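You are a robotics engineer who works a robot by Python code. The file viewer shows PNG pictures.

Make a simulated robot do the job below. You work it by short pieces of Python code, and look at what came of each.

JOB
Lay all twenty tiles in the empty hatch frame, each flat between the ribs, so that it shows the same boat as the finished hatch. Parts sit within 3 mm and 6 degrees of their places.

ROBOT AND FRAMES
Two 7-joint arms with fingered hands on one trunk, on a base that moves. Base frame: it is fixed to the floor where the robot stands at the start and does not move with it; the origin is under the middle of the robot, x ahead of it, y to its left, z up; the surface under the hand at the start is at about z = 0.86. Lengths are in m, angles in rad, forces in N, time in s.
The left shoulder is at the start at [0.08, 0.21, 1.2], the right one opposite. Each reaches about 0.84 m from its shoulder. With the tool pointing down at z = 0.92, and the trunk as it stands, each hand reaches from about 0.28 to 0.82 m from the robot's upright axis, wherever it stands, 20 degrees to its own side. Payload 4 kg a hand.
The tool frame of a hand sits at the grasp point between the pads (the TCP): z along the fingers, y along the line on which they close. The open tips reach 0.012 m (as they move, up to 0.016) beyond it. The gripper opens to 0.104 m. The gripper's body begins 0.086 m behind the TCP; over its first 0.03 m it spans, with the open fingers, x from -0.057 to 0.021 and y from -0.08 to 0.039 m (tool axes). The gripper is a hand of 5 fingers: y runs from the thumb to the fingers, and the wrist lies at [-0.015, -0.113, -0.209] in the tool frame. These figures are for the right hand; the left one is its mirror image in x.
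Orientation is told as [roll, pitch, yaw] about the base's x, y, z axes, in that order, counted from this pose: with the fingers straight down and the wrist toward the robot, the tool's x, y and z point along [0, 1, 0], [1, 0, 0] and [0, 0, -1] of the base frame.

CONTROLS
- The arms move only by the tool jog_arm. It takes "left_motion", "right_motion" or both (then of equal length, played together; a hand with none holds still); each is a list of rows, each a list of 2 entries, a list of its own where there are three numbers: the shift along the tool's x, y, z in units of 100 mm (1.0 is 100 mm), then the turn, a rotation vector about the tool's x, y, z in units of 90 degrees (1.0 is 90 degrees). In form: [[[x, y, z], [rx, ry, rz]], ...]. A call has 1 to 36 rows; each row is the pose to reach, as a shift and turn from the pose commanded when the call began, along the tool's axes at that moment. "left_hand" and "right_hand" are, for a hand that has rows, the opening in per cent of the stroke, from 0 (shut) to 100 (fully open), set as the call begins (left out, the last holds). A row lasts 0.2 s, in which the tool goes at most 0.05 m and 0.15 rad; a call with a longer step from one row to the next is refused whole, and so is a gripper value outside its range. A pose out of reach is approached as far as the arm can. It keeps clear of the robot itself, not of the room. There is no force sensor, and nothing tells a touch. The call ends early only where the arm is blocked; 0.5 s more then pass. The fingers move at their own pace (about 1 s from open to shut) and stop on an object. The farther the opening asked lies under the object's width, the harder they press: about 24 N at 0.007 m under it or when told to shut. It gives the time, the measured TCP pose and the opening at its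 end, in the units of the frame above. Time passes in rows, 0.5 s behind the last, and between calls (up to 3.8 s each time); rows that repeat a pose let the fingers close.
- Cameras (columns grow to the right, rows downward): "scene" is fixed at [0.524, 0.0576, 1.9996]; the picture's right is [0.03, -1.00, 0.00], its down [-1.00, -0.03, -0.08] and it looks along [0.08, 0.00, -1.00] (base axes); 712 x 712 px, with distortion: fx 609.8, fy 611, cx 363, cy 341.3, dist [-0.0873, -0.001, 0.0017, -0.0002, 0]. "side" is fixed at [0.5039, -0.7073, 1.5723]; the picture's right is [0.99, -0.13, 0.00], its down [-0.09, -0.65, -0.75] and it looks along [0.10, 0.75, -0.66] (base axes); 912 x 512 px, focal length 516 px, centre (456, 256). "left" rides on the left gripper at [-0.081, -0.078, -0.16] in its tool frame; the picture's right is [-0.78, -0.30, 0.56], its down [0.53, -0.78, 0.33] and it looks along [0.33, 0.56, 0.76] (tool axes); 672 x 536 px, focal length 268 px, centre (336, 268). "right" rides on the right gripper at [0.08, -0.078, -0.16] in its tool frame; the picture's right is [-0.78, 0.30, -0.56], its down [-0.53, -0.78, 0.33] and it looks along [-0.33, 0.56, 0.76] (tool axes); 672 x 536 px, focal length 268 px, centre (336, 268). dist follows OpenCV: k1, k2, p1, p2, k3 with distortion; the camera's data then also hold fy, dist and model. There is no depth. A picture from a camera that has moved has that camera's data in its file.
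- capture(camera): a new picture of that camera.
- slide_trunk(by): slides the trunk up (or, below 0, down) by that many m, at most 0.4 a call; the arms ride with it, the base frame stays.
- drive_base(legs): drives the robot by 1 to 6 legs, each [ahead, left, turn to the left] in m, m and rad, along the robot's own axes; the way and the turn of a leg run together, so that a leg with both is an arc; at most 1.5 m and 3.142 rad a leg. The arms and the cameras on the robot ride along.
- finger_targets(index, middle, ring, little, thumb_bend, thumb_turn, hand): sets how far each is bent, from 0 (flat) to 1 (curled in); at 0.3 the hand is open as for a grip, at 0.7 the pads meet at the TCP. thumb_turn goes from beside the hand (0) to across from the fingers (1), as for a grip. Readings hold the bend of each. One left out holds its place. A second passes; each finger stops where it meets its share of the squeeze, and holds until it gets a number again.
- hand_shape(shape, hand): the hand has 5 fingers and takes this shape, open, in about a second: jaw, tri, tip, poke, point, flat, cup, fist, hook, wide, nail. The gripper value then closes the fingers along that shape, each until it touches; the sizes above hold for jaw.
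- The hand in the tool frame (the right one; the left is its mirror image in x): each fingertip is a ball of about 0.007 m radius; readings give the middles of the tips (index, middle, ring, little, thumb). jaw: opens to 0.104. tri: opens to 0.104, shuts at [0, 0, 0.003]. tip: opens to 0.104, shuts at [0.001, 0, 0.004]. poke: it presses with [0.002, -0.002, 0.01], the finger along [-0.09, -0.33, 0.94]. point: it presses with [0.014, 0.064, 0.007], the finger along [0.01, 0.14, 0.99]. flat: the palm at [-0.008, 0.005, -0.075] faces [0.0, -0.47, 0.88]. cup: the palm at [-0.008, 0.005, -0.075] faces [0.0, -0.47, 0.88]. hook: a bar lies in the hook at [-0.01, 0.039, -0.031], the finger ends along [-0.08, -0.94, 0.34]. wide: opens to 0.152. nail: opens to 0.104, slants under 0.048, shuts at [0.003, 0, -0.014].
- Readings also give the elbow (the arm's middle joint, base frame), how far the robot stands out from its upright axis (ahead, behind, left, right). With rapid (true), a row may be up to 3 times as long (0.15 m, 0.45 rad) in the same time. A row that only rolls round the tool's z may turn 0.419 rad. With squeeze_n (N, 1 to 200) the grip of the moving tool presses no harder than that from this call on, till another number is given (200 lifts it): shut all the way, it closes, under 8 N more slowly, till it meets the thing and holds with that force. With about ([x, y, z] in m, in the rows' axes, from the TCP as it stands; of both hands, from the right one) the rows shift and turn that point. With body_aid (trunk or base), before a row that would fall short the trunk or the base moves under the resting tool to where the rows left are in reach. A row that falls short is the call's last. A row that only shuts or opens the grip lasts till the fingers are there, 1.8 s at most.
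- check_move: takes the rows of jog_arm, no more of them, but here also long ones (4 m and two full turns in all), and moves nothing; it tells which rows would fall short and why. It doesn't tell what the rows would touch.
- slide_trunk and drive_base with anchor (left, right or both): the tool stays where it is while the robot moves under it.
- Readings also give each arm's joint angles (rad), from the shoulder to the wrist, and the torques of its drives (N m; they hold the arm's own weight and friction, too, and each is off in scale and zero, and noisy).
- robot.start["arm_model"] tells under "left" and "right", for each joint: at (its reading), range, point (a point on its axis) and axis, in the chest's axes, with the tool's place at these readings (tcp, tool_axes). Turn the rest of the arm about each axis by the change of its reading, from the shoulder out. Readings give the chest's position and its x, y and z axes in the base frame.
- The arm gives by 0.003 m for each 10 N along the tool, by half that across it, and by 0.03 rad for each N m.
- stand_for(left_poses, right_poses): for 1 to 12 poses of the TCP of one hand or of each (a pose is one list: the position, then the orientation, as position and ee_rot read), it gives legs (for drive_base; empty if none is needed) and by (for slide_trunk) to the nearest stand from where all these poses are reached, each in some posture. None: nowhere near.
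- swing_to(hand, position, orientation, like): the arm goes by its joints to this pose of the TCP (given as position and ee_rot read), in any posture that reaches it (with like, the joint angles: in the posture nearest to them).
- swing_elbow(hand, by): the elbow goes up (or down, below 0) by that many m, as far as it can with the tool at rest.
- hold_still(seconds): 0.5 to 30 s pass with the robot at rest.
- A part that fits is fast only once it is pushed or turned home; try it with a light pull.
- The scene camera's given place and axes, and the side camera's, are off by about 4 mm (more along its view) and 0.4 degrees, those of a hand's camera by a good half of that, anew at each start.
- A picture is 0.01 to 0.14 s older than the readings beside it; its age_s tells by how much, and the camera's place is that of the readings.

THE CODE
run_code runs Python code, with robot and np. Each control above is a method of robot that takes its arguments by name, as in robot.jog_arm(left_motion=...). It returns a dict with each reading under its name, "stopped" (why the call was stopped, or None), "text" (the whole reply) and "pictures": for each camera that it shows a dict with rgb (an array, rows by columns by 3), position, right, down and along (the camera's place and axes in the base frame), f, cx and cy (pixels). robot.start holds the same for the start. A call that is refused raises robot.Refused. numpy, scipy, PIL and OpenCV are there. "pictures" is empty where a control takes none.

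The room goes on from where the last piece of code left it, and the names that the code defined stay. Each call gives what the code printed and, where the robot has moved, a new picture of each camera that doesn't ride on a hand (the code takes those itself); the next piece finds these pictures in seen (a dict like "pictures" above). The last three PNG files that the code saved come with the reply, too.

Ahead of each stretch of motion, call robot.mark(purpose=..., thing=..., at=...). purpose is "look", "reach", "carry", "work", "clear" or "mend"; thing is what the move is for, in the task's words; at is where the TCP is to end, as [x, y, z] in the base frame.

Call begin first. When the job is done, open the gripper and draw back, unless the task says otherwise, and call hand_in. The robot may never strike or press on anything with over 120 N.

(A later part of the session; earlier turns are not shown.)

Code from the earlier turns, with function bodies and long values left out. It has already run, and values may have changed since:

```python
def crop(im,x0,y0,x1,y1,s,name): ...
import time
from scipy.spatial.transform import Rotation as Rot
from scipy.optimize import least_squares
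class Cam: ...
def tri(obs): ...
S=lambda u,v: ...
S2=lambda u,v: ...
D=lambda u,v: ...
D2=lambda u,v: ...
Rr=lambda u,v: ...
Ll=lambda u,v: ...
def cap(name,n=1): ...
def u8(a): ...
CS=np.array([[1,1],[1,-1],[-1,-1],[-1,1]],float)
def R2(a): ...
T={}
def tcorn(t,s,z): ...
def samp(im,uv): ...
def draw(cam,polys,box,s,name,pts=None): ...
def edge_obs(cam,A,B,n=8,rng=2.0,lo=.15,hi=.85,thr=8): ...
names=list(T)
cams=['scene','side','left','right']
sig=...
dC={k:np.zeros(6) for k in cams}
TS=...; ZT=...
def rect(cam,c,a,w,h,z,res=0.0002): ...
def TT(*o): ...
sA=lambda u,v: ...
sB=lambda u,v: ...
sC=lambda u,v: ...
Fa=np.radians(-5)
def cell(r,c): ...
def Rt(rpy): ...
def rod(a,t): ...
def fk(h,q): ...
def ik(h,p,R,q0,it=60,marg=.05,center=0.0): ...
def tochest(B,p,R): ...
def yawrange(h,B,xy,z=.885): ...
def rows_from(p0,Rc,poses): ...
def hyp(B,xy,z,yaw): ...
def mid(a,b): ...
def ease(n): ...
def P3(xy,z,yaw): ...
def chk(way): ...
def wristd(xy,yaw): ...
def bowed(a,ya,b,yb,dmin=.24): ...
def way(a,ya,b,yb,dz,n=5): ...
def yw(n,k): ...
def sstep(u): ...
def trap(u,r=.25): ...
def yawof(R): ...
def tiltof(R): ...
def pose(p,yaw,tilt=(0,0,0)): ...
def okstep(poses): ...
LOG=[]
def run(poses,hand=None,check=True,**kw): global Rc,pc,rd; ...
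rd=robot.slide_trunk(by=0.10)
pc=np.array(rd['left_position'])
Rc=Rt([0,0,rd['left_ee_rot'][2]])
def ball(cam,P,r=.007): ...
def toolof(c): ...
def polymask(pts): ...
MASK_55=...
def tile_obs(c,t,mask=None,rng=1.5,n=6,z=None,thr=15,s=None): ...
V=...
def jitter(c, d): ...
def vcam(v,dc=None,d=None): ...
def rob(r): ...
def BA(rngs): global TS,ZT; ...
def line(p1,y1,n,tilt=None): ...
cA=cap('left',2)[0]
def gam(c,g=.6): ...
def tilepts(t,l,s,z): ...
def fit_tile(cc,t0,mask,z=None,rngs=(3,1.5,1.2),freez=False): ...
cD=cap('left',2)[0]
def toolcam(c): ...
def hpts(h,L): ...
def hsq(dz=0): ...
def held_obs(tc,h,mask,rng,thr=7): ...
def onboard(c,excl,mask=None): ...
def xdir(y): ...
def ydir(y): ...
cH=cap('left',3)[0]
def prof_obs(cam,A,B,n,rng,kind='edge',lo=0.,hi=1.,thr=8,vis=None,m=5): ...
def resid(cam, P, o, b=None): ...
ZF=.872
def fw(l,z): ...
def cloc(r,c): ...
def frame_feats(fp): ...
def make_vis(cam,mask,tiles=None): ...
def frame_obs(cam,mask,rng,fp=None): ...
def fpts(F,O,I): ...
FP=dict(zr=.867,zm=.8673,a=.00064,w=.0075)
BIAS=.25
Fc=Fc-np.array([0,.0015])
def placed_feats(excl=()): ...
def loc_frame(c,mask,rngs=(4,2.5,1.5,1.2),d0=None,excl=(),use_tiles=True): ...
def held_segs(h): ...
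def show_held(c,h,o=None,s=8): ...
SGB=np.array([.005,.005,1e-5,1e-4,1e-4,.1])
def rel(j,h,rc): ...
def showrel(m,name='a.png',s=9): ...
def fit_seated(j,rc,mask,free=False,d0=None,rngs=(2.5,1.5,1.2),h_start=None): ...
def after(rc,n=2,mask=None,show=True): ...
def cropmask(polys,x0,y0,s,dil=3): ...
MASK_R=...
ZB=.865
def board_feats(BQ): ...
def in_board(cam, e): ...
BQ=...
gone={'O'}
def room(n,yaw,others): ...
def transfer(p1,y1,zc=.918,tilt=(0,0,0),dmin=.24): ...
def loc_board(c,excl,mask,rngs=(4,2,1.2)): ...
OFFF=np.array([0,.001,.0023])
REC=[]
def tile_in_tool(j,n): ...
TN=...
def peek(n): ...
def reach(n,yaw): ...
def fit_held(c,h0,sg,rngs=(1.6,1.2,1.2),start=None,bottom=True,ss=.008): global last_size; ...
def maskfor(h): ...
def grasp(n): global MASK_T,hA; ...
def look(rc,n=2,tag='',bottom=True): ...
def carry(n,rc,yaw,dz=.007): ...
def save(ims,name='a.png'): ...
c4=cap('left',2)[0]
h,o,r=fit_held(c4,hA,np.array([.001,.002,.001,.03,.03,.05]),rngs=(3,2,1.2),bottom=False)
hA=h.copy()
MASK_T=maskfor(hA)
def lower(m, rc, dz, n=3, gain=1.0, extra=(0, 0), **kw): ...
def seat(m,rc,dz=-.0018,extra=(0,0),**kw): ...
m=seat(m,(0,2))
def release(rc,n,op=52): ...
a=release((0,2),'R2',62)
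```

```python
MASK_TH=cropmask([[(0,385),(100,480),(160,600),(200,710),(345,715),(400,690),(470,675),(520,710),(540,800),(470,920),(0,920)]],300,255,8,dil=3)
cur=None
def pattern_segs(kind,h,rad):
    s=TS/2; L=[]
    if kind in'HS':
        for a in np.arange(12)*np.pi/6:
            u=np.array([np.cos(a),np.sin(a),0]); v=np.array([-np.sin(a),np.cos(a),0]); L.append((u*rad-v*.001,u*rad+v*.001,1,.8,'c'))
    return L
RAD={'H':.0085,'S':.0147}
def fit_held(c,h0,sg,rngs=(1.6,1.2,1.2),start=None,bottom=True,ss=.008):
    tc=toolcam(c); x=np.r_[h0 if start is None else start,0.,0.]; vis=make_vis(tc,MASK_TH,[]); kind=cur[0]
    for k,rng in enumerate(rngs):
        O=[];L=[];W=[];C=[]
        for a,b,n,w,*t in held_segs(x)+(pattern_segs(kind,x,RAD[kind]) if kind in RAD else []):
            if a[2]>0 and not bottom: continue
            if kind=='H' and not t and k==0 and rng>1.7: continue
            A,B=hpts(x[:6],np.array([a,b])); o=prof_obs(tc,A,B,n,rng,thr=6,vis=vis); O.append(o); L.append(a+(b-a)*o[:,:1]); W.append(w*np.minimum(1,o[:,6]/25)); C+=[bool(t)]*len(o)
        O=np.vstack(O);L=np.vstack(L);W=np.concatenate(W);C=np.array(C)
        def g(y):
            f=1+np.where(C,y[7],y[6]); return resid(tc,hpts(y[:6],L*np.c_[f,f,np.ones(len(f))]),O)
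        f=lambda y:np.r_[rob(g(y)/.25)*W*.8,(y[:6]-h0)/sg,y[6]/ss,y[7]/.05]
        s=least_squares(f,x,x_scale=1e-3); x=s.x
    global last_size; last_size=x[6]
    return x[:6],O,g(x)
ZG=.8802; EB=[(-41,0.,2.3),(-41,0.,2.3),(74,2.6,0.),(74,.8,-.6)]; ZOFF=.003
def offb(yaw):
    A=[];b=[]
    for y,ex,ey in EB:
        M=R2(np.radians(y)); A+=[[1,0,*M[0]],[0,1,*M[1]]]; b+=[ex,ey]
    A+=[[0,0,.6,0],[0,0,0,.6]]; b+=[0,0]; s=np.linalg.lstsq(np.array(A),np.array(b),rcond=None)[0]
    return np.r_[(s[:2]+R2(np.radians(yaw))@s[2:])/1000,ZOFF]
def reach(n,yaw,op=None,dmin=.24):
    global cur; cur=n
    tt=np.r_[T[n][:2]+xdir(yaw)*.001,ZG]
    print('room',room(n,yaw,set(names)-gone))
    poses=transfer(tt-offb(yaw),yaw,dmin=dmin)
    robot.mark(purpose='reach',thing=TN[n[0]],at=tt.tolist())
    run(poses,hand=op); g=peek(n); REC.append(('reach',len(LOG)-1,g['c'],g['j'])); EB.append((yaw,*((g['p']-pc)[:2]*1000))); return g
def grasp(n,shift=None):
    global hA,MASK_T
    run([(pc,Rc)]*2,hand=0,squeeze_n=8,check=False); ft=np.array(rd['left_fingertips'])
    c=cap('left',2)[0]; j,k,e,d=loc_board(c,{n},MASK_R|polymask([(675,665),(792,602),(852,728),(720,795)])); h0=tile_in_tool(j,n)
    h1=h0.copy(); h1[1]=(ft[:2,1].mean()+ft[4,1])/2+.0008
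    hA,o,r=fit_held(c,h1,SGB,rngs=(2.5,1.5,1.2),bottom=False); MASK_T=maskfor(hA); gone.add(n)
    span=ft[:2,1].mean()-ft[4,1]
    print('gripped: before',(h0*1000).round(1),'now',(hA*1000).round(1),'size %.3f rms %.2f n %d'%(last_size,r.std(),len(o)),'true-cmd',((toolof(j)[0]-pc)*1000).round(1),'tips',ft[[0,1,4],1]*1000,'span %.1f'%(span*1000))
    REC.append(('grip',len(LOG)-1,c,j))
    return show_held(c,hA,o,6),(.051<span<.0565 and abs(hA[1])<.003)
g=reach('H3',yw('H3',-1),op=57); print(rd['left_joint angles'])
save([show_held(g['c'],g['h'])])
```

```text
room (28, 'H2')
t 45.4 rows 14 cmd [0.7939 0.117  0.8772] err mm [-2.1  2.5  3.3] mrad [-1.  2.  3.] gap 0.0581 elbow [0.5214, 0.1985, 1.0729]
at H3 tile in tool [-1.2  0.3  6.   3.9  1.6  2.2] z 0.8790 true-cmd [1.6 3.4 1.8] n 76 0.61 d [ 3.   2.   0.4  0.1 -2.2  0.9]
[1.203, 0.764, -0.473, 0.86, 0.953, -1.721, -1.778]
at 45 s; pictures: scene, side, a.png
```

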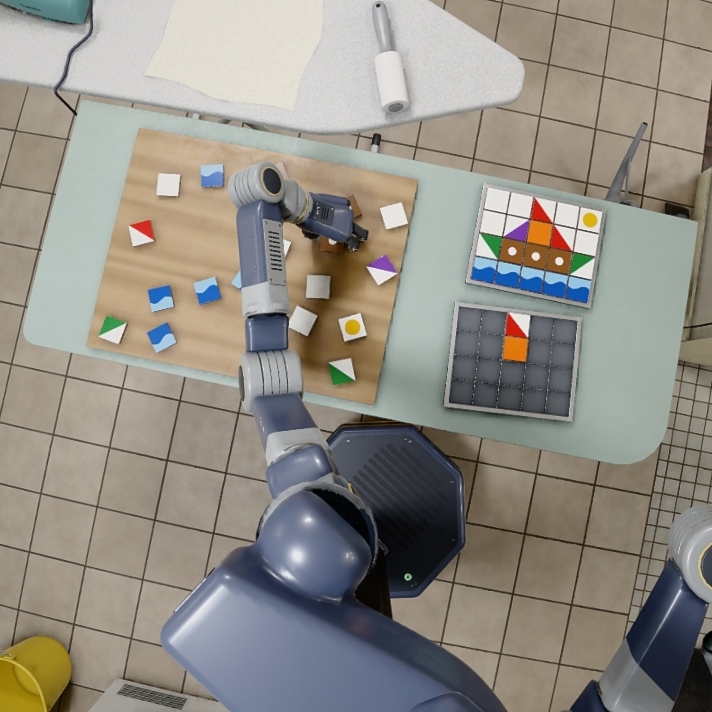

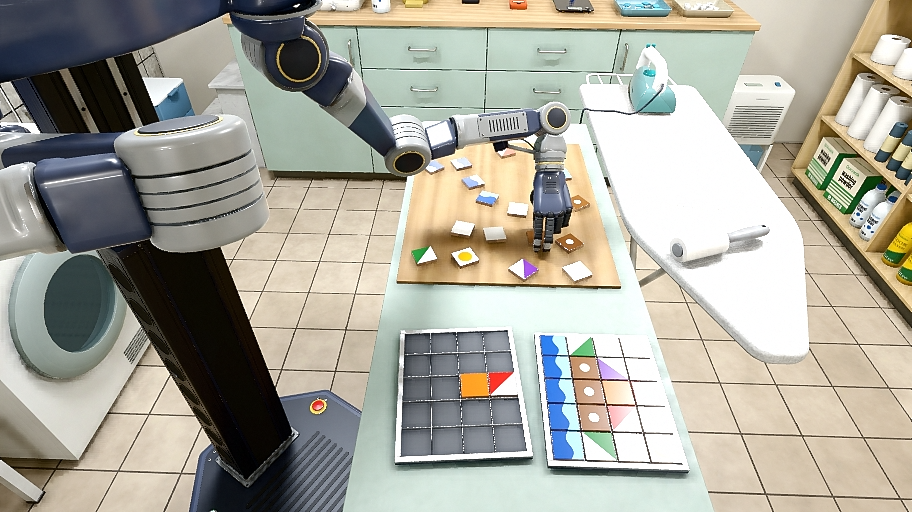

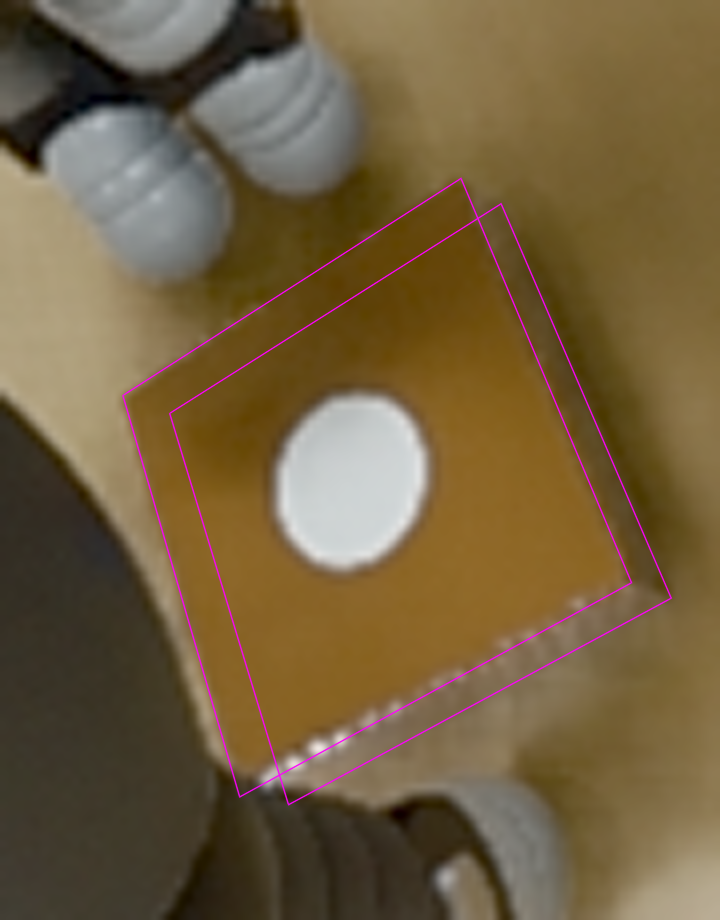

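```python
from scipy.sparse import lil_matrix
MT=MASK_R|polymask([(675,665),(792,602),(852,728),(720,795)])
V=V[:7]
for v in V: v['fr']=v['k']!='left' and v['k']!='right'; v['pl']=[]
V[4]['fr']=V[5]['fr']=True
def addview(c,m,skipn,fr=False,pl=(),j=None):
    d=np.zeros(6)
    if j is not None:
        p,R=toolof(c); p2,R2_=toolof(j); d=np.r_[p2-p,Rot.from_matrix(R2_@R.T).as_rotvec()]
    V.append(dict(k='left',c=c,m=m,skip=set(skipn),d=d,fr=fr,pl=list(pl)))
gs=set(gone); gone.clear()
addview(cA,MASK_55,[],j=loc_board(cA,set(),MASK_55)[0]); addview(cD,MT,['O'],j=loc_board(cD,{'O'},MT)[0]); gone.update(gs)
addview(cH,MT,names,True,[],loc_frame(cH,MT,use_tiles=False)[0])
rr=[r for r in REC if r[0]=='reach']
addview(rr[0][2],MASK_R,['O'],j=rr[0][3]); addview(c4,MT|maskfor(h),['O','R2'],j=loc_board(c4,{'R2'},MT)[0])
ll=[r for r in REC if r[0]=='look']
addview(ll[0][2],MT|MASK_T,names,True,[(1,2)],ll[0][3])
addview(rr[1][2],MASK_R|MASK_55,['O','R2'],j=rr[1][3])
def BA2(rngs):
    global TS,ZT,ZB,BQ,Fc,Fa,ZF,BIAS
    nv=len(V); N0=60+2+24+8+4+1
    for rng in rngs:
        OB=[]
        for v in V:
            cam=vcam(v); vis=make_vis(cam,v['m'],[]); tl=[];to=[]
            for ti,n in enumerate(names):
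                if n in v['skip']: continue
                Q=tcorn(T[n],TS,ZT)
                for e in range(4):
                    o=prof_obs(cam,Q[e],Q[(e+1)%4],3,rng,lo=.1,hi=.9,thr=16,vis=vis); to.append(o); tl.append(np.c_[np.full(len(o),ti),CS[e]+(CS[(e+1)%4]-CS[e])*o[:,:1]])
            tl=np.vstack(tl) if tl else np.zeros((0,3)); to=np.vstack(to) if to else np.zeros((0,7))
            bo=[];bi=[]
            if len(to):
                for e,(A,B,_,n) in enumerate(board_feats(BQ)):
                    if in_board(cam,e): o=prof_obs(cam,A,B,12,rng,thr=12,vis=vis); bo.append(o); bi+=[e]*len(o)
            bo=np.vstack(bo) if bo else np.zeros((0,7))
            fo=np.zeros((0,7)); fl=np.zeros((0,3))
            if v['fr'] and v['k']=='left':
                F=frame_feats(FP); vis=make_vis(cam,v['m'],v['pl']); fo=[];I=[]
                for i,(A,B,kind,n) in enumerate(F):
                    o=prof_obs(cam,A,B,n//2,rng,'ridge' if kind=='ridge' else 'edge',thr=14,vis=vis); fo.append(o); I+=[i]*len(o)
                fo=np.vstack(fo); P=fpts(F,fo,np.array(I,int)); fl=np.c_[(P[:,:2]-Fc)@R2(Fa),P[:,2]-FP['zr']]
            OB.append((tl,to,np.array(bi,int),bo,fl,fo))
        def res(x):
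            out=[]; dd={k:x[62+6*j:68+6*j] for j,k in enumerate(cams)}; bq=x[86:94].reshape(4,2); b=x[98]
            for j,(v,(tl,to,bi,bo,fl,fo)) in enumerate(zip(V,OB)):
                d=x[N0+6*j:N0+6*j+6]; cam=vcam(v,dd[v['k']],d)
                tt=x[:60].reshape(20,3)[tl[:,0].astype(int)]; l=tl[:,1:]*x[60]/2; cs,sn=np.cos(tt[:,2]),np.sin(tt[:,2])
                P=np.c_[tt[:,0]+cs*l[:,0]-sn*l[:,1],tt[:,1]+sn*l[:,0]+cs*l[:,1],np.full(len(tl),x[61])]
                Pb=np.c_[bq[bi]+(bq[(bi+1)%4]-bq[bi])*(.02+.96*bo[:,:1]),np.full(len(bi),x[61]-.008)]
                Pf=np.c_[x[94:96]+fl[:,:2]@R2(x[96]).T,fl[:,2]+x[97]]
                out+=[rob(resid(cam,np.vstack([P,Pb,Pf]),np.vstack([to,bo,fo]),b)/.22)*.7,d/np.array([.0006]*3+[.0015]*3)]
            return np.concatenate(out+[dd[k]/sig[k] for k in cams])
        x0=np.r_[np.concatenate([T[n] for n in names]),TS,ZT,np.concatenate([dC[k] for k in cams]),BQ.ravel(),Fc,Fa,FP['zr'],BIAS,np.concatenate([v['d'] for v in V])]
        s=least_squares(res,x0,x_scale='jac',max_nfev=12); x=s.x
        for i,n in enumerate(names): T[n]=x[3*i:3*i+3].copy()
        TS,ZT=x[60:62]; ZB=ZT-.008; BQ=x[86:94].reshape(4,2).copy(); Fc=x[94:96].copy(); Fa=x[96]; FP['zr']=x[97]; FP['zm']=x[97]+.0003; ZF=x[97]+.005; BIAS=x[98]
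        for j,k in enumerate(cams): dC[k]=x[62+6*j:68+6*j].copy()
        for j,v in enumerate(V): v['d']=x[N0+6*j:N0+6*j+6].copy()
        print(len(s.fun),'TS',TS,'ZT',ZT,'F',Fc,np.degrees(Fa),FP['zr'],'b',BIAS,s.fun.std())
    print('sd',np.sqrt(np.diag(np.linalg.inv(s.jac.T@s.jac)))[[60,61,74,75,76,77,78,79]]*1000)
    for k in cams: print(k,dC[k]*1000)
    for v in V[3:]: print((v['d']*1000).round(1),toolof(jitter(v['c'],v['d']))[0])
t0=time.time(); BA2([1.5,1.2]); print(time.time()-t0)
g=peek('H3')
```

```text
2209 TS 0.042673914793441126 ZT 0.8749144541670417 F [ 0.5755 -0.2271] -4.920156663376015 0.8681303317676433 b 0.2711707427114298 0.5248714916173778
2191 TS 0.04267316398324324 ZT 0.8749467992636862 F [ 0.5755 -0.2271] -4.907358478478669 0.868096208792698 b 0.27177365784472723 0.5109795274574179
sd [0.0473 1.4524 0.8185 0.5335 1.1098 0.6553 0.6044 0.7491]
scene [-1.1072  1.3008 -7.6226 -4.3774  3.33   -3.2299]
side [-0.0683  1.6467  4.8017  1.7257  1.1671 -2.167 ]
left [ 0.4148  2.6598 -3.9587 -0.105   2.8302 -3.0804]
right [-0.5142 -0.291  -1.7252 -1.0568 -4.8187 -1.2196]
[ 0.2 -0.4  0.2  0.1 -0.9 -0.1] [0.4356 0.338  1.1213]
[-0.4  0.7 -0.7  0.4  0.8  0.3] [ 0.707  -0.0375  1.1218]
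[-0.8 -0.   0.5  0.6  1.8  0.3] [ 0.7069 -0.0378  1.2205]
[ 0.2 -1.2 -0.4 -2.1 -0.3 -1. ] [0.6178 0.2632 0.9087]
[0.2 0.6 0.9 0.4 2.5 0.6] [0.6189 0.2646 0.8805]
[ 0.6 -0.4 -1.1 -0.9 -0.2  0.1] [0.6185 0.2643 0.9064]
[ 0.1 -0.4  0.7 -0.2 -0.  -0.2] [ 0.5989 -0.2303  0.8904]
[-0.4 -0.   0.9  1.3  0.3 -0.8] [0.7883 0.3649 0.8797]
[ 0.1  0.1 -1.4  0.3  1.1  0.5] [0.7866 0.3642 0.8949]
[-0.5 -0.  -0.3 -0.7 -0.1 -0.3] [ 0.6401 -0.2417  0.8896]
[ 0.9  0.9  0.7  0.1 -1.2  0.8] [0.7934 0.1193 0.8793]
29.035118341445923
at H3 tile in tool [-1.3 -1.3  4.4  4.2  2.1 -0.6] z 0.8794 true-cmd [-0.5  2.3  2.2] n 75 0.30 d [ 0.9  0.9  0.8 -0.2 -1.6  1. ]
at 45 s; pictures: none, as the robot has not moved
```

```python
ZG=.8808; ZOFF=.0026; EB=[(-41,-.1,2.1),(-41,-.5,1.8),(74,.5,1.8),(74,-1.2,1.1),(-97,-.5,2.3)]
OFFF=np.array([-.0006,.0013,.0021])
def trim(g,n):
    y=yawof(Rc); tg=pc+np.r_[ydir(y)*(g['h'][1]-.0003),ZG-g['p'][2]]
    run([pose(tg,y,tiltof(Rc))],check=False); return peek(n)
g=trim(g,'H3')
im0,ok=grasp('H3')
if ok:
    m=carry('H3',(2,2),-95); print(rd['left_joint angles']); save([im0,m['im']])
else: save([im0])
```

```text
t 45.9 rows 1 cmd [0.7941 0.1185 0.8786] err mm [-2.   1.5  2.1] mrad [-3.  2.  2.] gap 0.0587 elbow [0.5214, 0.1985, 1.0729]
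at H3 tile in tool [-1.4 -1.   4.6  4.8  2.6 -1.5] z 0.8796 true-cmd [-0.6  1.   0.9] n 78 0.27 d [-0.6  0.2  0.4 -0.3  0.8 -0.5]
t 47.0 rows 2 cmd [0.7941 0.1185 0.8786] err mm [-1.7  2.   1.6] mrad [ 4. -1.  3.] gap 0.041 elbow [0.5214, 0.1985, 1.0729]
gripped: before [-1.8  0.4  4.6 -1.   1.8 -0.3] now [-1.4 -3.   4.6 -1.   1.8  7.7] size -0.004 rms 0.18 n 28 true-cmd [-0.   2.3  0.9] tips [ 25.2  26.3 -31.4] span 57.1
at 47 s; pictures: scene, side, a.png
```

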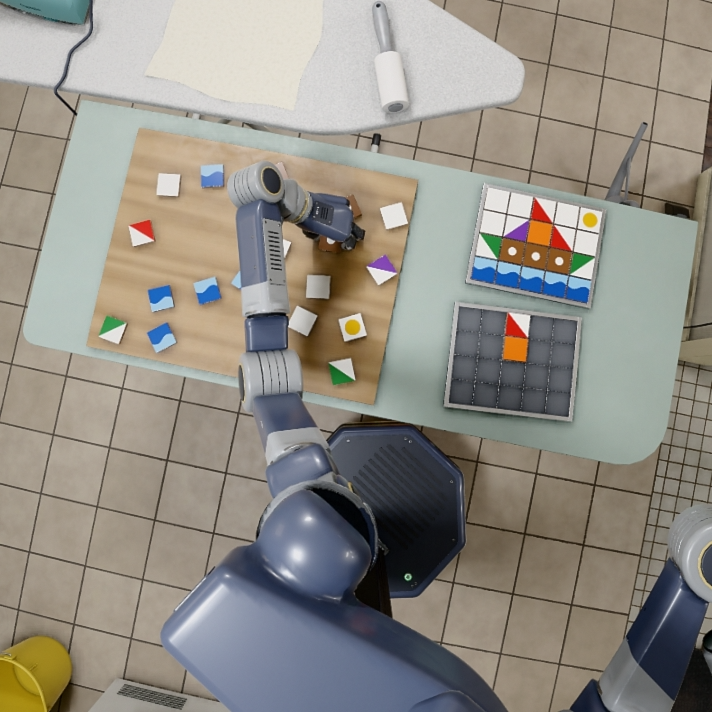

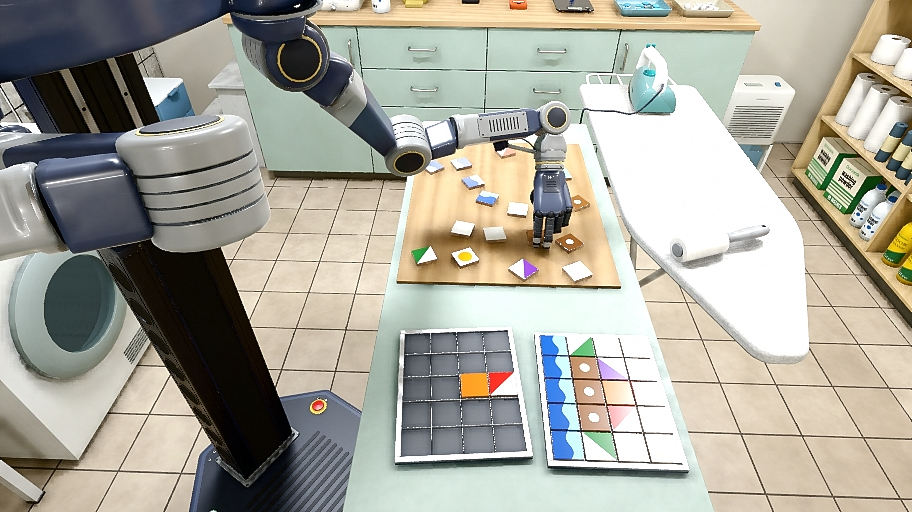

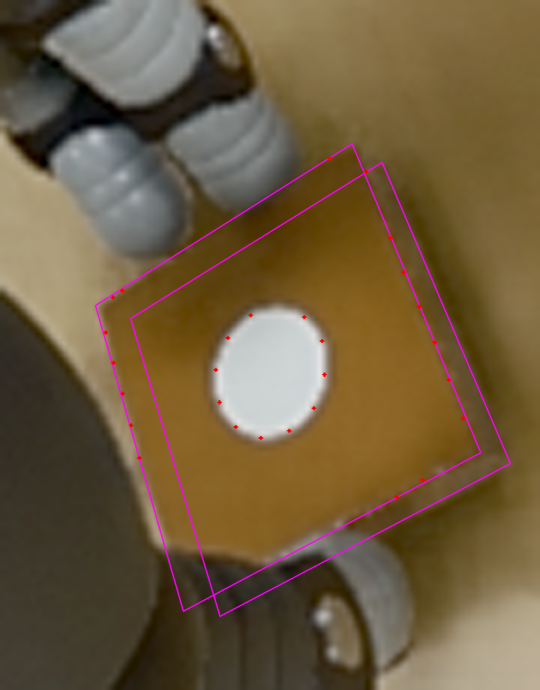

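```python
robot.mark(purpose='carry',thing='hull tile',at=[*cell(2,2).tolist(),0.88])
run([pose(pc+[0,0,z],yawof(Rc),tiltof(Rc)) for z in(.002,.004,.009,.016)],check=False); print(rd['left_fingertips'],rd['left_bend'])
c4=cap('left',2)[0]; h,o,r=fit_held(c4,hA,np.array([.001,.002,.001,.03,.03,.05]),rngs=(3,2,1.2),bottom=False); print(h*1000,len(o),r.std(),last_size)
print(toolof(loc_board(c4,{'H3'},maskfor(h))[0])[0]-pc)
save([show_held(c4,h,o,8)])
```

```text
t 48.9 rows 4 cmd [0.7941 0.1185 0.8946] err mm [-0.   1.1 -0.4] mrad [2. 5. 3.] gap 0.036 elbow [0.5262, 0.1993, 1.0729]
[[-0.0074, 0.0233, 0.0035], [0.0089, 0.0242, 0.0041], [0.0249, -0.0054, -0.0656], [0.0367, -0.0061, -0.0702], [0.0003, -0.0296, 0.0033]] [0.57, 0.57, 1.0, 1.0, 0.54, 1.0]
[-1.2536 -3.571   4.4279  5.6049 -0.8329 14.5898] 31 0.2003862548129203 0.0036490572929478763
[ 0.0005  0.0015 -0.0007]
at 49 s; pictures: scene, side, a.png
```

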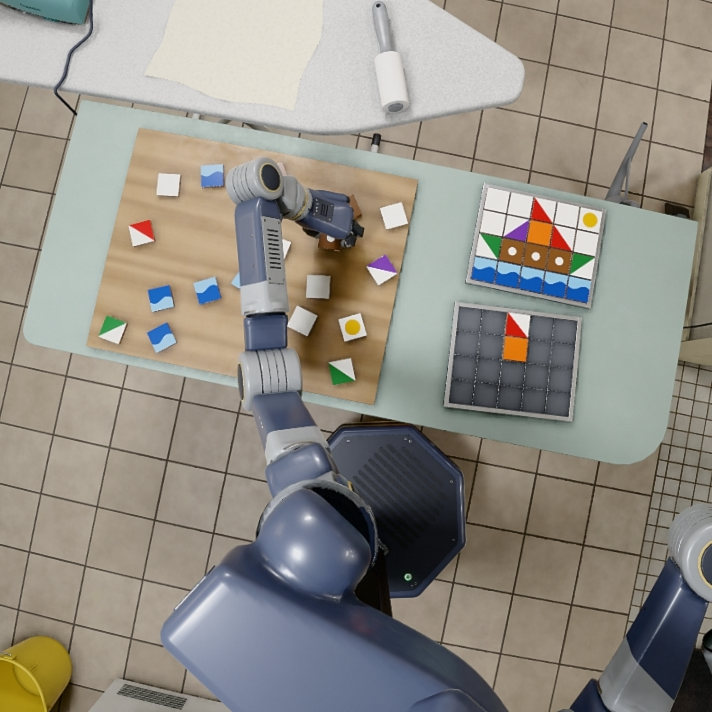

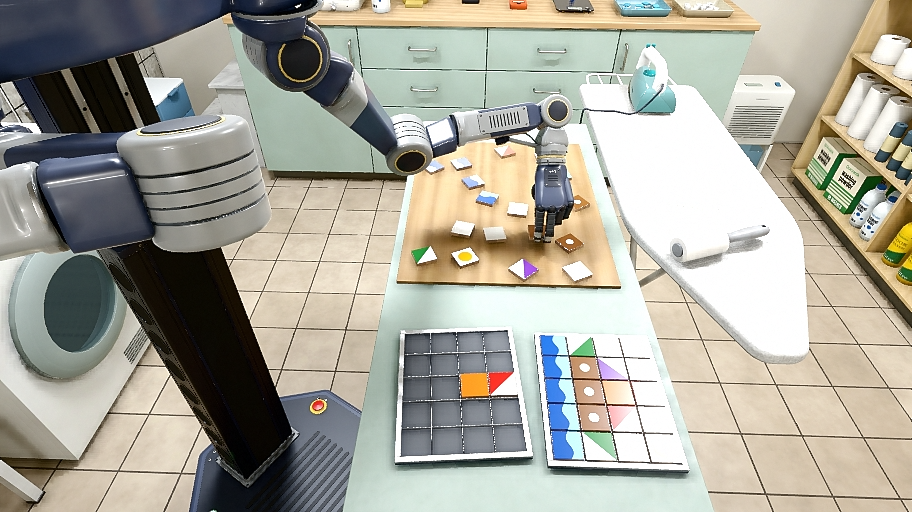

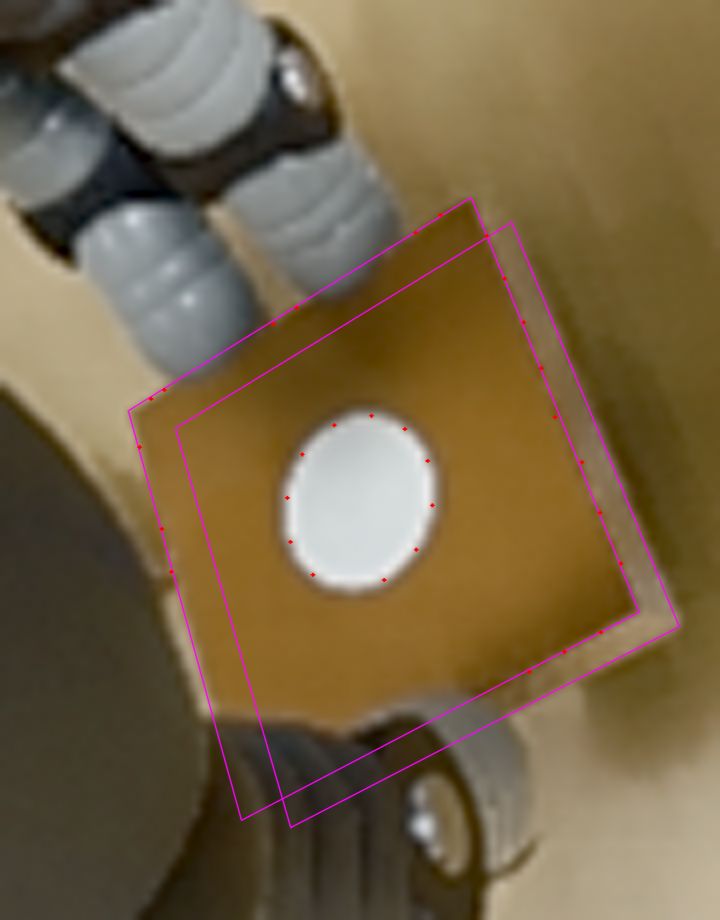

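```python
hA=np.r_[h[:2],hA[2:5],h[5]]; MASK_T=maskfor(hA)
EF=[]
def lower(m,rc,dz,n=3,shift=None,**kw):
    e0=toolof(m['j'])[0]-pc
    if shift is None: shift=.5*(OFFF-e0)+.5*np.array([.0005,.0014,-.0007])
    y1=yawof(Rc)-m['dy']; h=m['h']; sh=(xdir(yawof(Rc))-xdir(y1))*h[0]+(ydir(yawof(Rc))-ydir(y1))*h[1]
    dl=np.r_[-R2(Fa)@m['l']+sh,dz-m['dz']]-shift; p0=pc.copy(); y0=yawof(Rc); poses=[]
    for i in range(1,n+1):
        uh=min(1,i/max(1,n-1)); uz=float(trap(i/n,.35)); poses.append(pose(p0+dl*[uh,uh,uz],y0+(y1-y0)*uh,tiltof(Rc)))
    run(poses,check=False); m2=look(rc,**kw); e1=toolof(m2['j'])[0]-pc; EF.append((rc,y1,dl,e0,e1))
    print('   asked',(dl*1000).round(1),'got',((toolof(m2['j'])[0]-toolof(m['j'])[0])*1000).round(1),rd['left_joint angles']); return m2
m=carry('H3',(2,2),-95); print(rd['left_joint angles']); im1=m['im']
m=lower(m,(2,2),.001,bottom=False)
save([im1,m['im']])
```

```text
t 53.1 rows 15 cmd [ 0.5535 -0.23    0.8856] err mm [-3.9  2.7  1.7] mrad [ 1.  2. -3.] gap 0.0 elbow [0.3983, 0.1114, 1.0019]
 held [-2.2 -4.   4.9  8.2 -4.4 -4.4] size 0.000 rms 0.46 n 17 | frame n 139 mad 0.15 true-cmd [-1.8  2.6  1.4] | off [-2.97  1.65] dz 6.1 yaw 0.81 tilt [0.4 0.4]
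[0.661, 0.188, -0.817, 1.702, 0.574, -1.342, -0.737]
t 54.5 rows 3 cmd [ 0.5554 -0.232   0.8806] err mm [-2.9  4.1  1. ] mrad [0. 4. 3.] gap 0.0 elbow [0.4008, 0.1095, 1.0024]
 held [ -1.5  -3.9   4.7   5.2  -1.3 -13.6] size -0.000 rms 0.49 n 11 | frame n 135 mad 0.15 true-cmd [-1.5  1.7  1.8] | off [ 0.22 -1.12] dz 1.5 yaw 0.76 tilt [0.3 0.3]
   asked [ 1.9 -2.  -5. ] got [ 2.2 -2.8 -4.7] [0.654, 0.201, -0.817, 1.674, 0.586, -1.328, -0.749]
at 55 s; pictures: scene, side, a.png
```

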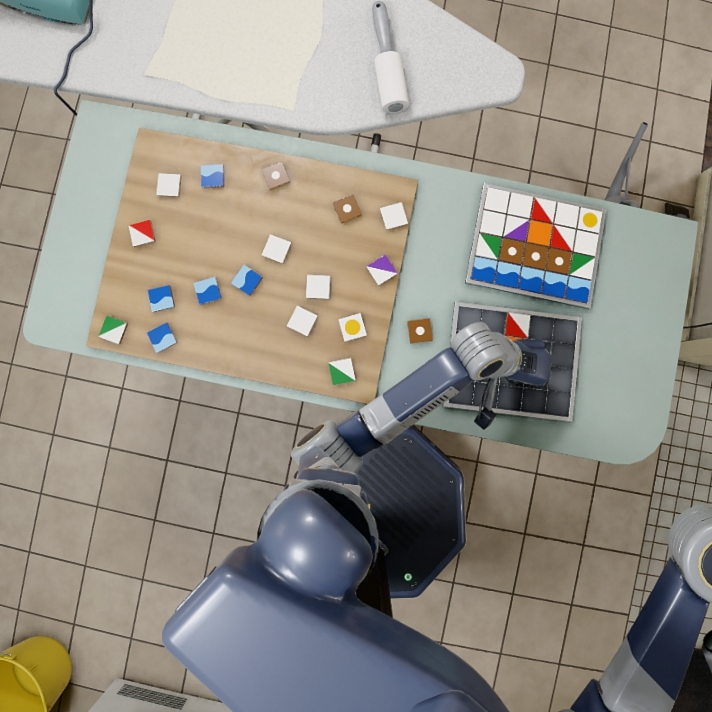

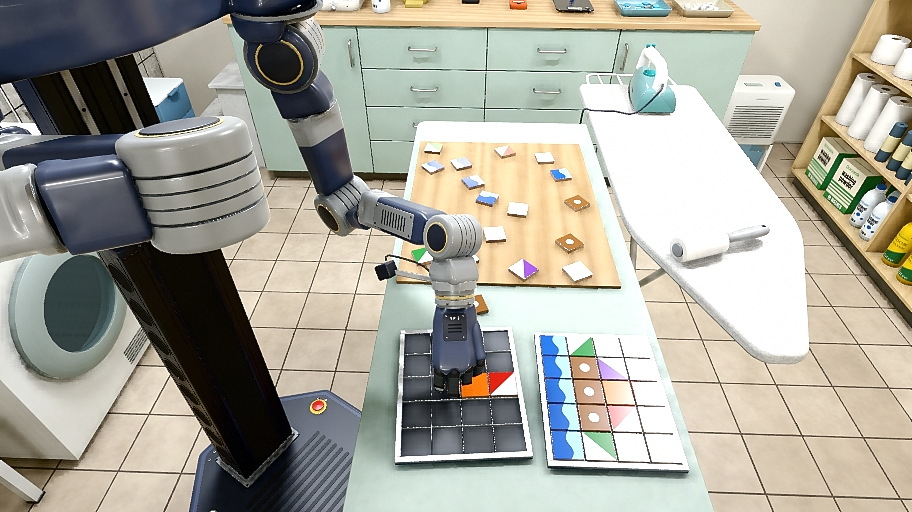

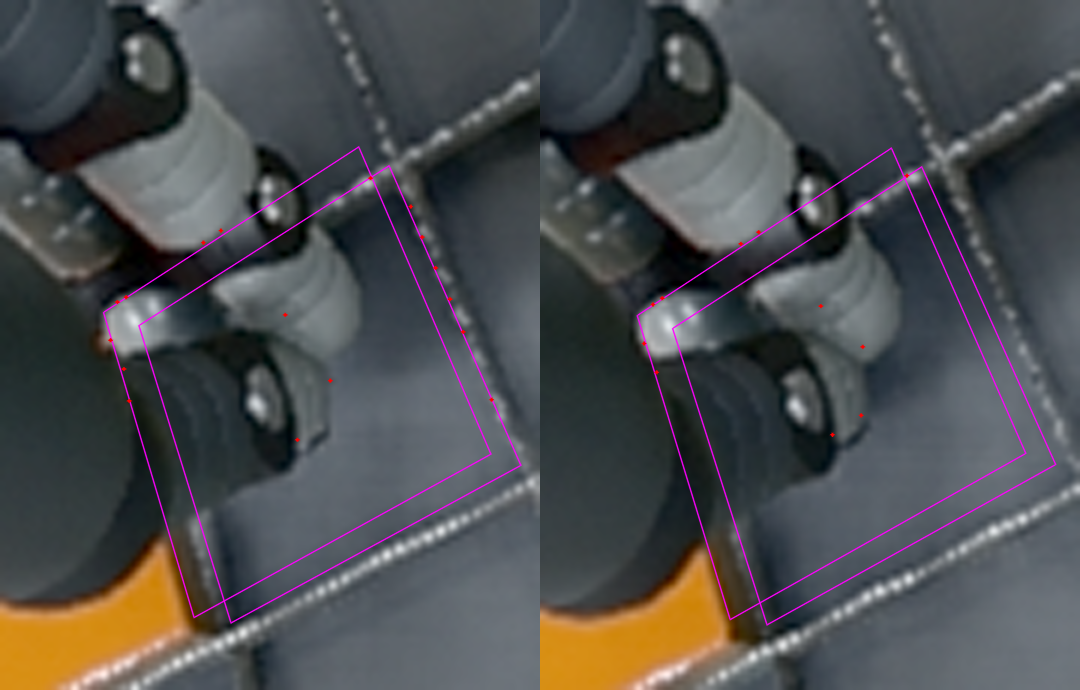

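```python
csn=cap('scene',3)[0].moved(dC['scene']); csd=cap('side',2)[0].moved(dC['side'])
ZTab=ZT-.006
c_=csn.back(np.array([420.,330.5]),ZTab)[:2]; x=np.r_[c_,np.radians(3)]
for rng in(2,1.5,1.2):
    Q=tcorn(x,TS,ZTab); O=[];L=[]
    for e in range(4):
        o=prof_obs(csn,Q[e],Q[(e+1)%4],5,rng,lo=.08,hi=.92); O.append(o); L.append(CS[e]+(CS[(e+1)%4]-CS[e])*o[:,:1])
    O=np.vstack(O);L=np.vstack(L)
    x=least_squares(lambda y:rob(resid(csn,tilepts(y,L,TS,ZTab),O)/.25),x,x_scale=1e-3).x
print(x[:2],np.degrees(x[2])); TH3=x.copy()
save([draw(csn,[tcorn(x,TS,ZTab)],(385,295,465,365),9,None),draw(csd,[tcorn(x,TS,ZTab)],(440,270,510,340),9,None)],'a.png')
ll=[r for r in REC if r[0]=='look']
save([draw(gam(x_,.7),[],(305,262,375,362),7,None) for x_ in(cD,ll[0][2],c4)],'b.png')
for L in LOG: print(L[2]['t'],L[2]['left_finger_gap'],(np.array(L[2]['left_fingertips'])[[0,1,4]]*1000).ravel().round(1),L[2]['left_bend'])
```

```text
[ 0.6268 -0.049 ] 8.79366508674442
13.0 0.0557 [ -8.9  36.    4.3   9.2  34.9   4.3   0.1 -36.4   2.8] [0.48, 0.48, 0.95, 0.96, 0.49, 1.0]
14.1 0.0556 [ -8.9  36.    4.3   9.2  34.9   4.3   0.1 -36.4   2.8] [0.48, 0.49, 0.95, 0.96, 0.49, 1.0]
15.0 0.0399 [ -9.   26.    4.2   7.5  26.5   4.   -0.5 -28.3   3. ] [0.55, 0.55, 0.95, 0.96, 0.54, 1.0]
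16.3 0.038 [ -9.   26.    4.2   9.   25.5   3.5   0.1 -27.4   2.6] [0.56, 0.56, 1.0, 1.0, 0.55, 1.0]
20.4 0.038 [ -7.7  26.    3.9   9.   25.5   3.5   0.1 -27.4   2.6] [0.56, 0.56, 1.0, 1.0, 0.55, 1.0]
21.3 0.0379 [ -7.7  26.    3.9   9.   25.5   3.5   0.1 -27.4   2.6] [0.56, 0.56, 1.0, 1.0, 0.55, 1.0]
21.9 0.0379 [ -7.7  26.    3.9   8.6  25.7   3.5   0.1 -27.4   2.6] [0.56, 0.56, 1.0, 1.0, 0.55, 1.0]
23.4 0.054 [ -8.2  33.9   3.9   9.1  33.7   3.8  -0.2 -34.5   2.9] [0.49, 0.49, 0.96, 0.98, 0.49, 1.0]
29.1 0.0544 [ -8.2  33.9   3.9   9.1  33.7   3.8   0.4 -36.1   2.8] [0.49, 0.49, 0.95, 0.96, 0.49, 1.0]
29.8 0.0443 [ -8.7  27.8   4.7   9.3  26.5   4.2   0.6 -34.7   2.6] [0.54, 0.56, 0.95, 0.96, 0.51, 1.0]
30.5 0.0366 [ -8.9  20.3   4.8   8.6  21.4   4.3   0.2 -36.    2.7] [0.59, 0.59, 0.95, 0.96, 0.5, 1.0]
32.3 0.0332 [ -9.   19.7   5.4   9.5  19.5   3.9  -1.1 -33.5   3.6] [0.6, 0.61, 1.0, 1.0, 0.54, 1.0]
38.6 0.034 [ -8.9  18.6   4.7   9.5  19.5   3.9  -1.1 -33.5   3.6] [0.6, 0.61, 1.0, 1.0, 0.54, 1.0]
39.6 0.0335 [ -8.9  18.6   4.7   9.5  19.5   3.9  -1.1 -33.5   3.6] [0.6, 0.61, 1.0, 1.0, 0.54, 1.0]
40.6 0.0327 [-10.4  19.7   5.1   9.5  19.5   3.9   0.6 -33.7   3.8] [0.6, 0.61, 1.0, 1.0, 0.53, 1.0]
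42.2 0.0671 [ -8.7  40.7   4.1   8.8  40.    3.2  -0.3 -39.8   3.3] [0.45, 0.45, 0.95, 0.96, 0.44, 0.99]
45.4 0.0581 [ -8.7  35.5   4.6   8.1  37.3   3.9   0.1 -37.2   2.8] [0.47, 0.48, 0.95, 0.96, 0.48, 1.0]
45.9 0.0587 [ -8.8  37.1   3.7   8.6  37.    4.3   0.1 -37.2   2.8] [0.47, 0.47, 0.95, 0.96, 0.48, 1.0]
47.0 0.041 [ -8.9  25.2   3.3   9.5  26.3   4.6   0.  -31.4   2.7] [0.56, 0.56, 0.95, 0.96, 0.52, 1.0]
48.9 0.036 [ -7.4  23.3   3.5   8.9  24.2   4.1   0.3 -29.6   3.3] [0.57, 0.57, 1.0, 1.0, 0.54, 1.0]
53.1 0.0 [-9.1  3.5  4.1  8.6  1.8  4.1  0.2 -5.2  3.2] [0.71, 0.71, 1.0, 1.0, 0.7, 1.0]
54.5 0.0 [-9.1  3.5  4.1  8.3  1.9  2.6  0.5 -3.1  1.9] [0.71, 0.71, 1.0, 1.0, 0.7, 1.0]
at 55 s; pictures: a.png, b.png
```

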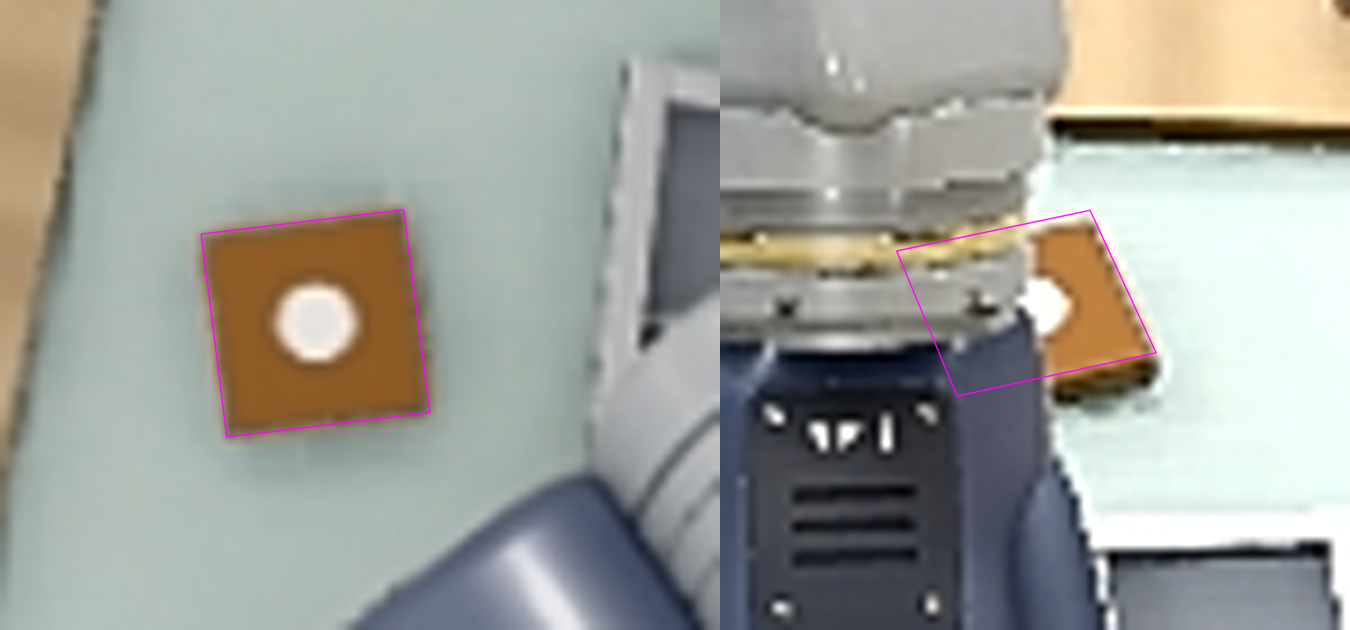

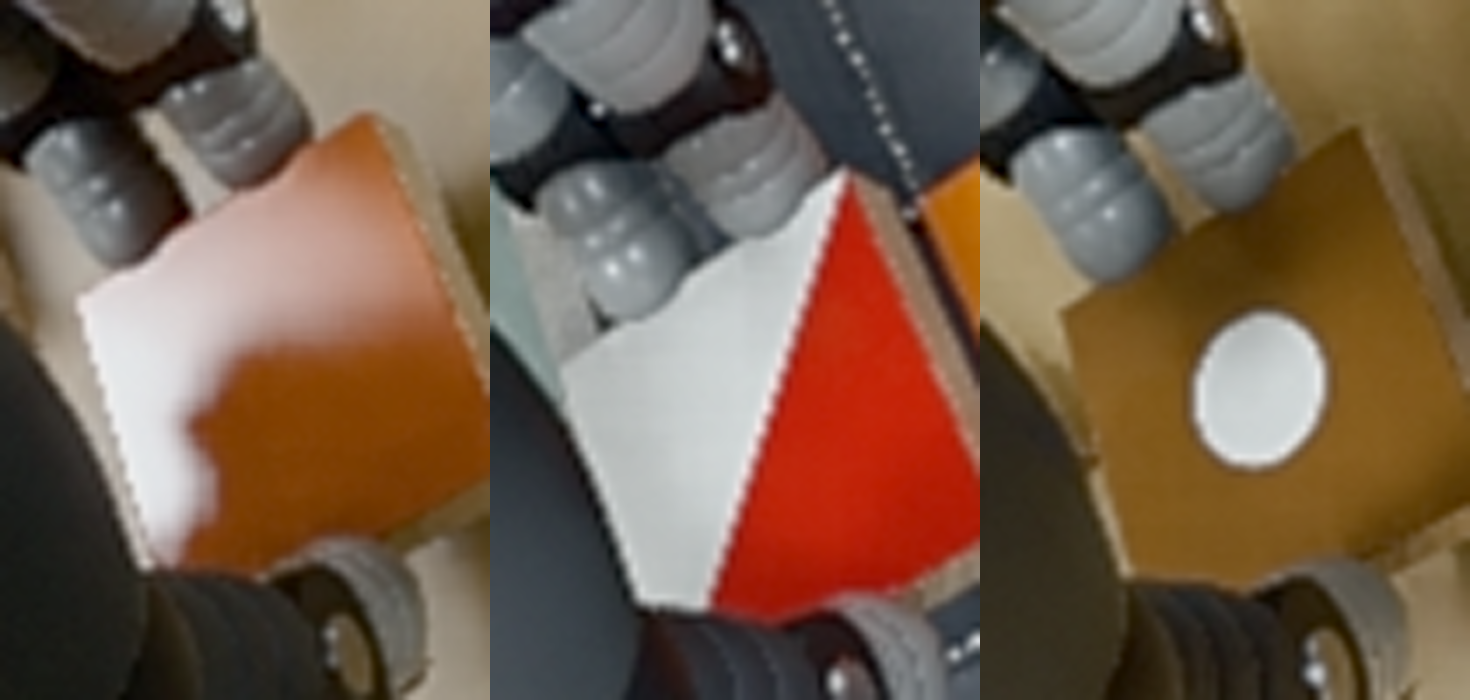

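```python
yaw=np.degrees(TH3[2])-90; cur='H3'
tt=np.r_[TH3[:2]+xdir(yaw)*.001,ZG-.006+.007]
robot.mark(purpose='mend',thing='hull tile that slipped out',at=(tt-[0,0,.007]).tolist())
run(transfer(tt-[-.0008,.0018,.0022],yaw,zc=.905),hand=52)
def peek_tab(t,zt):
    c=cap('left',2)[0]; j,inf=loc_frame(c,MT); p,R=toolof(j); Rw=Rt([0,0,t[2]+np.pi/2*np.round((np.radians(yawof(R))-t[2])/(np.pi/2))])
    h0=np.r_[R.T@(np.r_[t[:2],zt]-p),Rot.from_matrix(R.T@Rw).as_rotvec()]
    h,o,r=fit_held(c,h0,SGB,rngs=(2.5,1.5,1.2),bottom=False); s1=last_size
    print('frame',inf['n'],inf['mad'],'true-cmd',((p-pc)*1000).round(1),'predicted',(h0*1000).round(1),'fit',(h*1000).round(1),'size %.4f'%s1)
    return dict(c=c,j=j,h=h,p=p,o=o,h0=h0)
g=peek_tab(TH3,ZTab); save([show_held(g['c'],g['h'],g['o'])])
```

```text
t 56.8 rows 10 cmd [ 0.6286 -0.0507  0.8796] err mm [0.3 0.4 2.8] mrad [ 1.  2. -1.] gap 0.0541 elbow [0.3397, 0.1056, 0.9956]
frame 224 0.1546446886232209 true-cmd [1.4 0.4 2.2] predicted [-2.9 -1.7 12.8  0.   1.1 -0.9] fit [-3.4 -2.4 12.8  0.   1.1 -8.1] size -0.0088
at 57 s; pictures: scene, side, a.png
```

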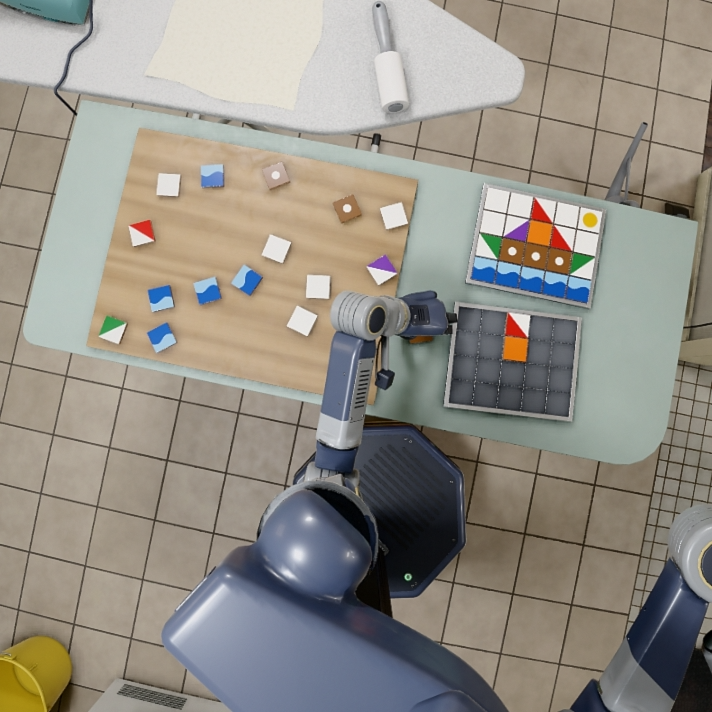

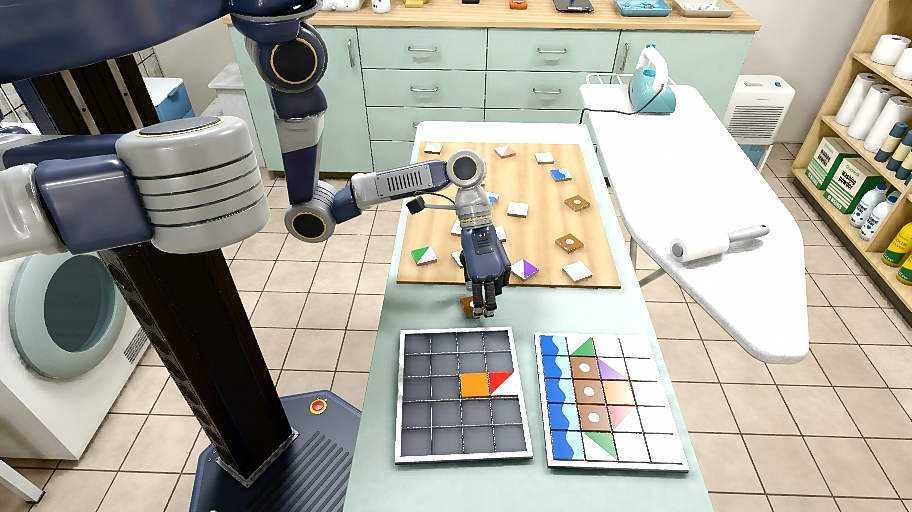

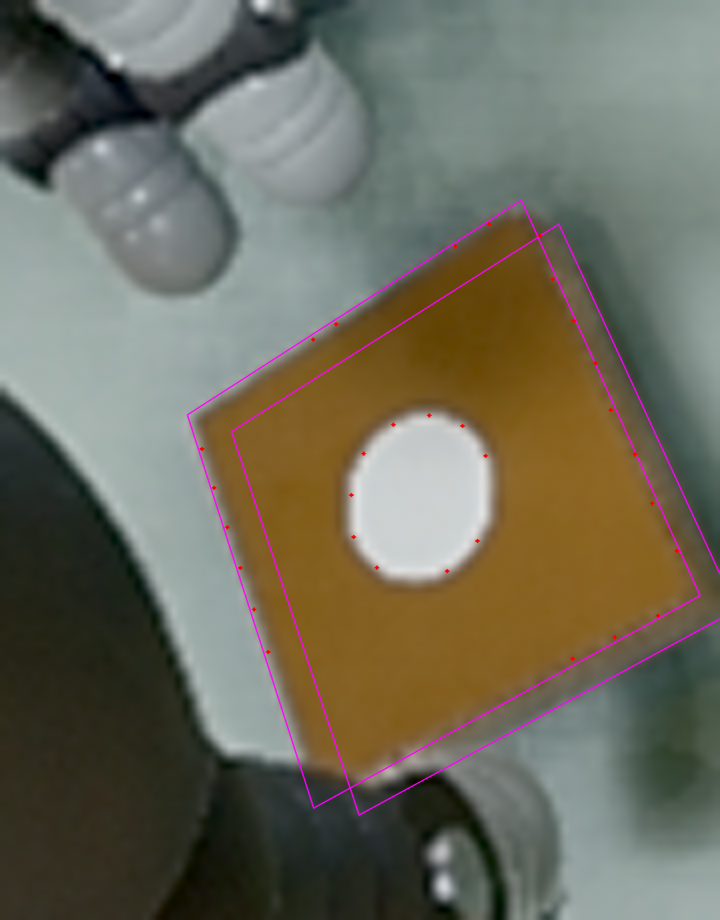

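```python
ZTab=.8681
y=yawof(Rc); tg=pc+np.r_[xdir(y)*(-.0017)+ydir(y)*(-.0022),-.0082]
run(line(tg,y+.4,3),check=False)
g=peek_tab(TH3,ZTab); im0=show_held(g['c'],g['h'],g['o'],6)
if 4.4e-3<g['h'][2]<6.2e-3 and abs(g['h'][1])<.003:
    run([(pc,Rc)]*2,hand=0,squeeze_n=5,check=False); print(rd['left_fingertips'])
    g=peek_tab(TH3,ZTab); save([im0,show_held(g['c'],g['h'],g['o'],6)])
else: save([im0])
```

```text
t 58.0 rows 3 cmd [ 0.6266 -0.0487  0.8714] err mm [-2.8  0.   1.6] mrad [3. 0. 2.] gap 0.0541 elbow [0.3313, 0.103, 0.9995]
frame 219 0.15633118891577139 true-cmd [-0.1  0.5  1.6] predicted [0.2 0.8 4.9 0.1 0.4 8.2] fit [-0.2  0.4  4.9  0.1  0.4 -8. ] size -0.0073
t 59.7 rows 2 cmd [ 0.6266 -0.0487  0.8714] err mm [-2.8 -0.2  1.9] mrad [ 4. -0.  0.] gap 0.0376 elbow [0.3327, 0.1031, 0.9959]
[[-0.0089, 0.0271, 0.0039], [0.0079, 0.026, 0.0043], [0.0253, -0.0061, -0.0624], [0.0352, -0.0062, -0.0667], [0.0005, -0.0278, 0.0024]]
frame 223 0.16600186769813807 true-cmd [-0.3 -0.2  1.4] predicted [0.6 0.2 4.7 0.1 0.8 7.5] fit [ 0.3 -2.1  4.7  0.1  0.8 -1.5] size -0.0086
at 60 s; pictures: scene, side, a.png
```

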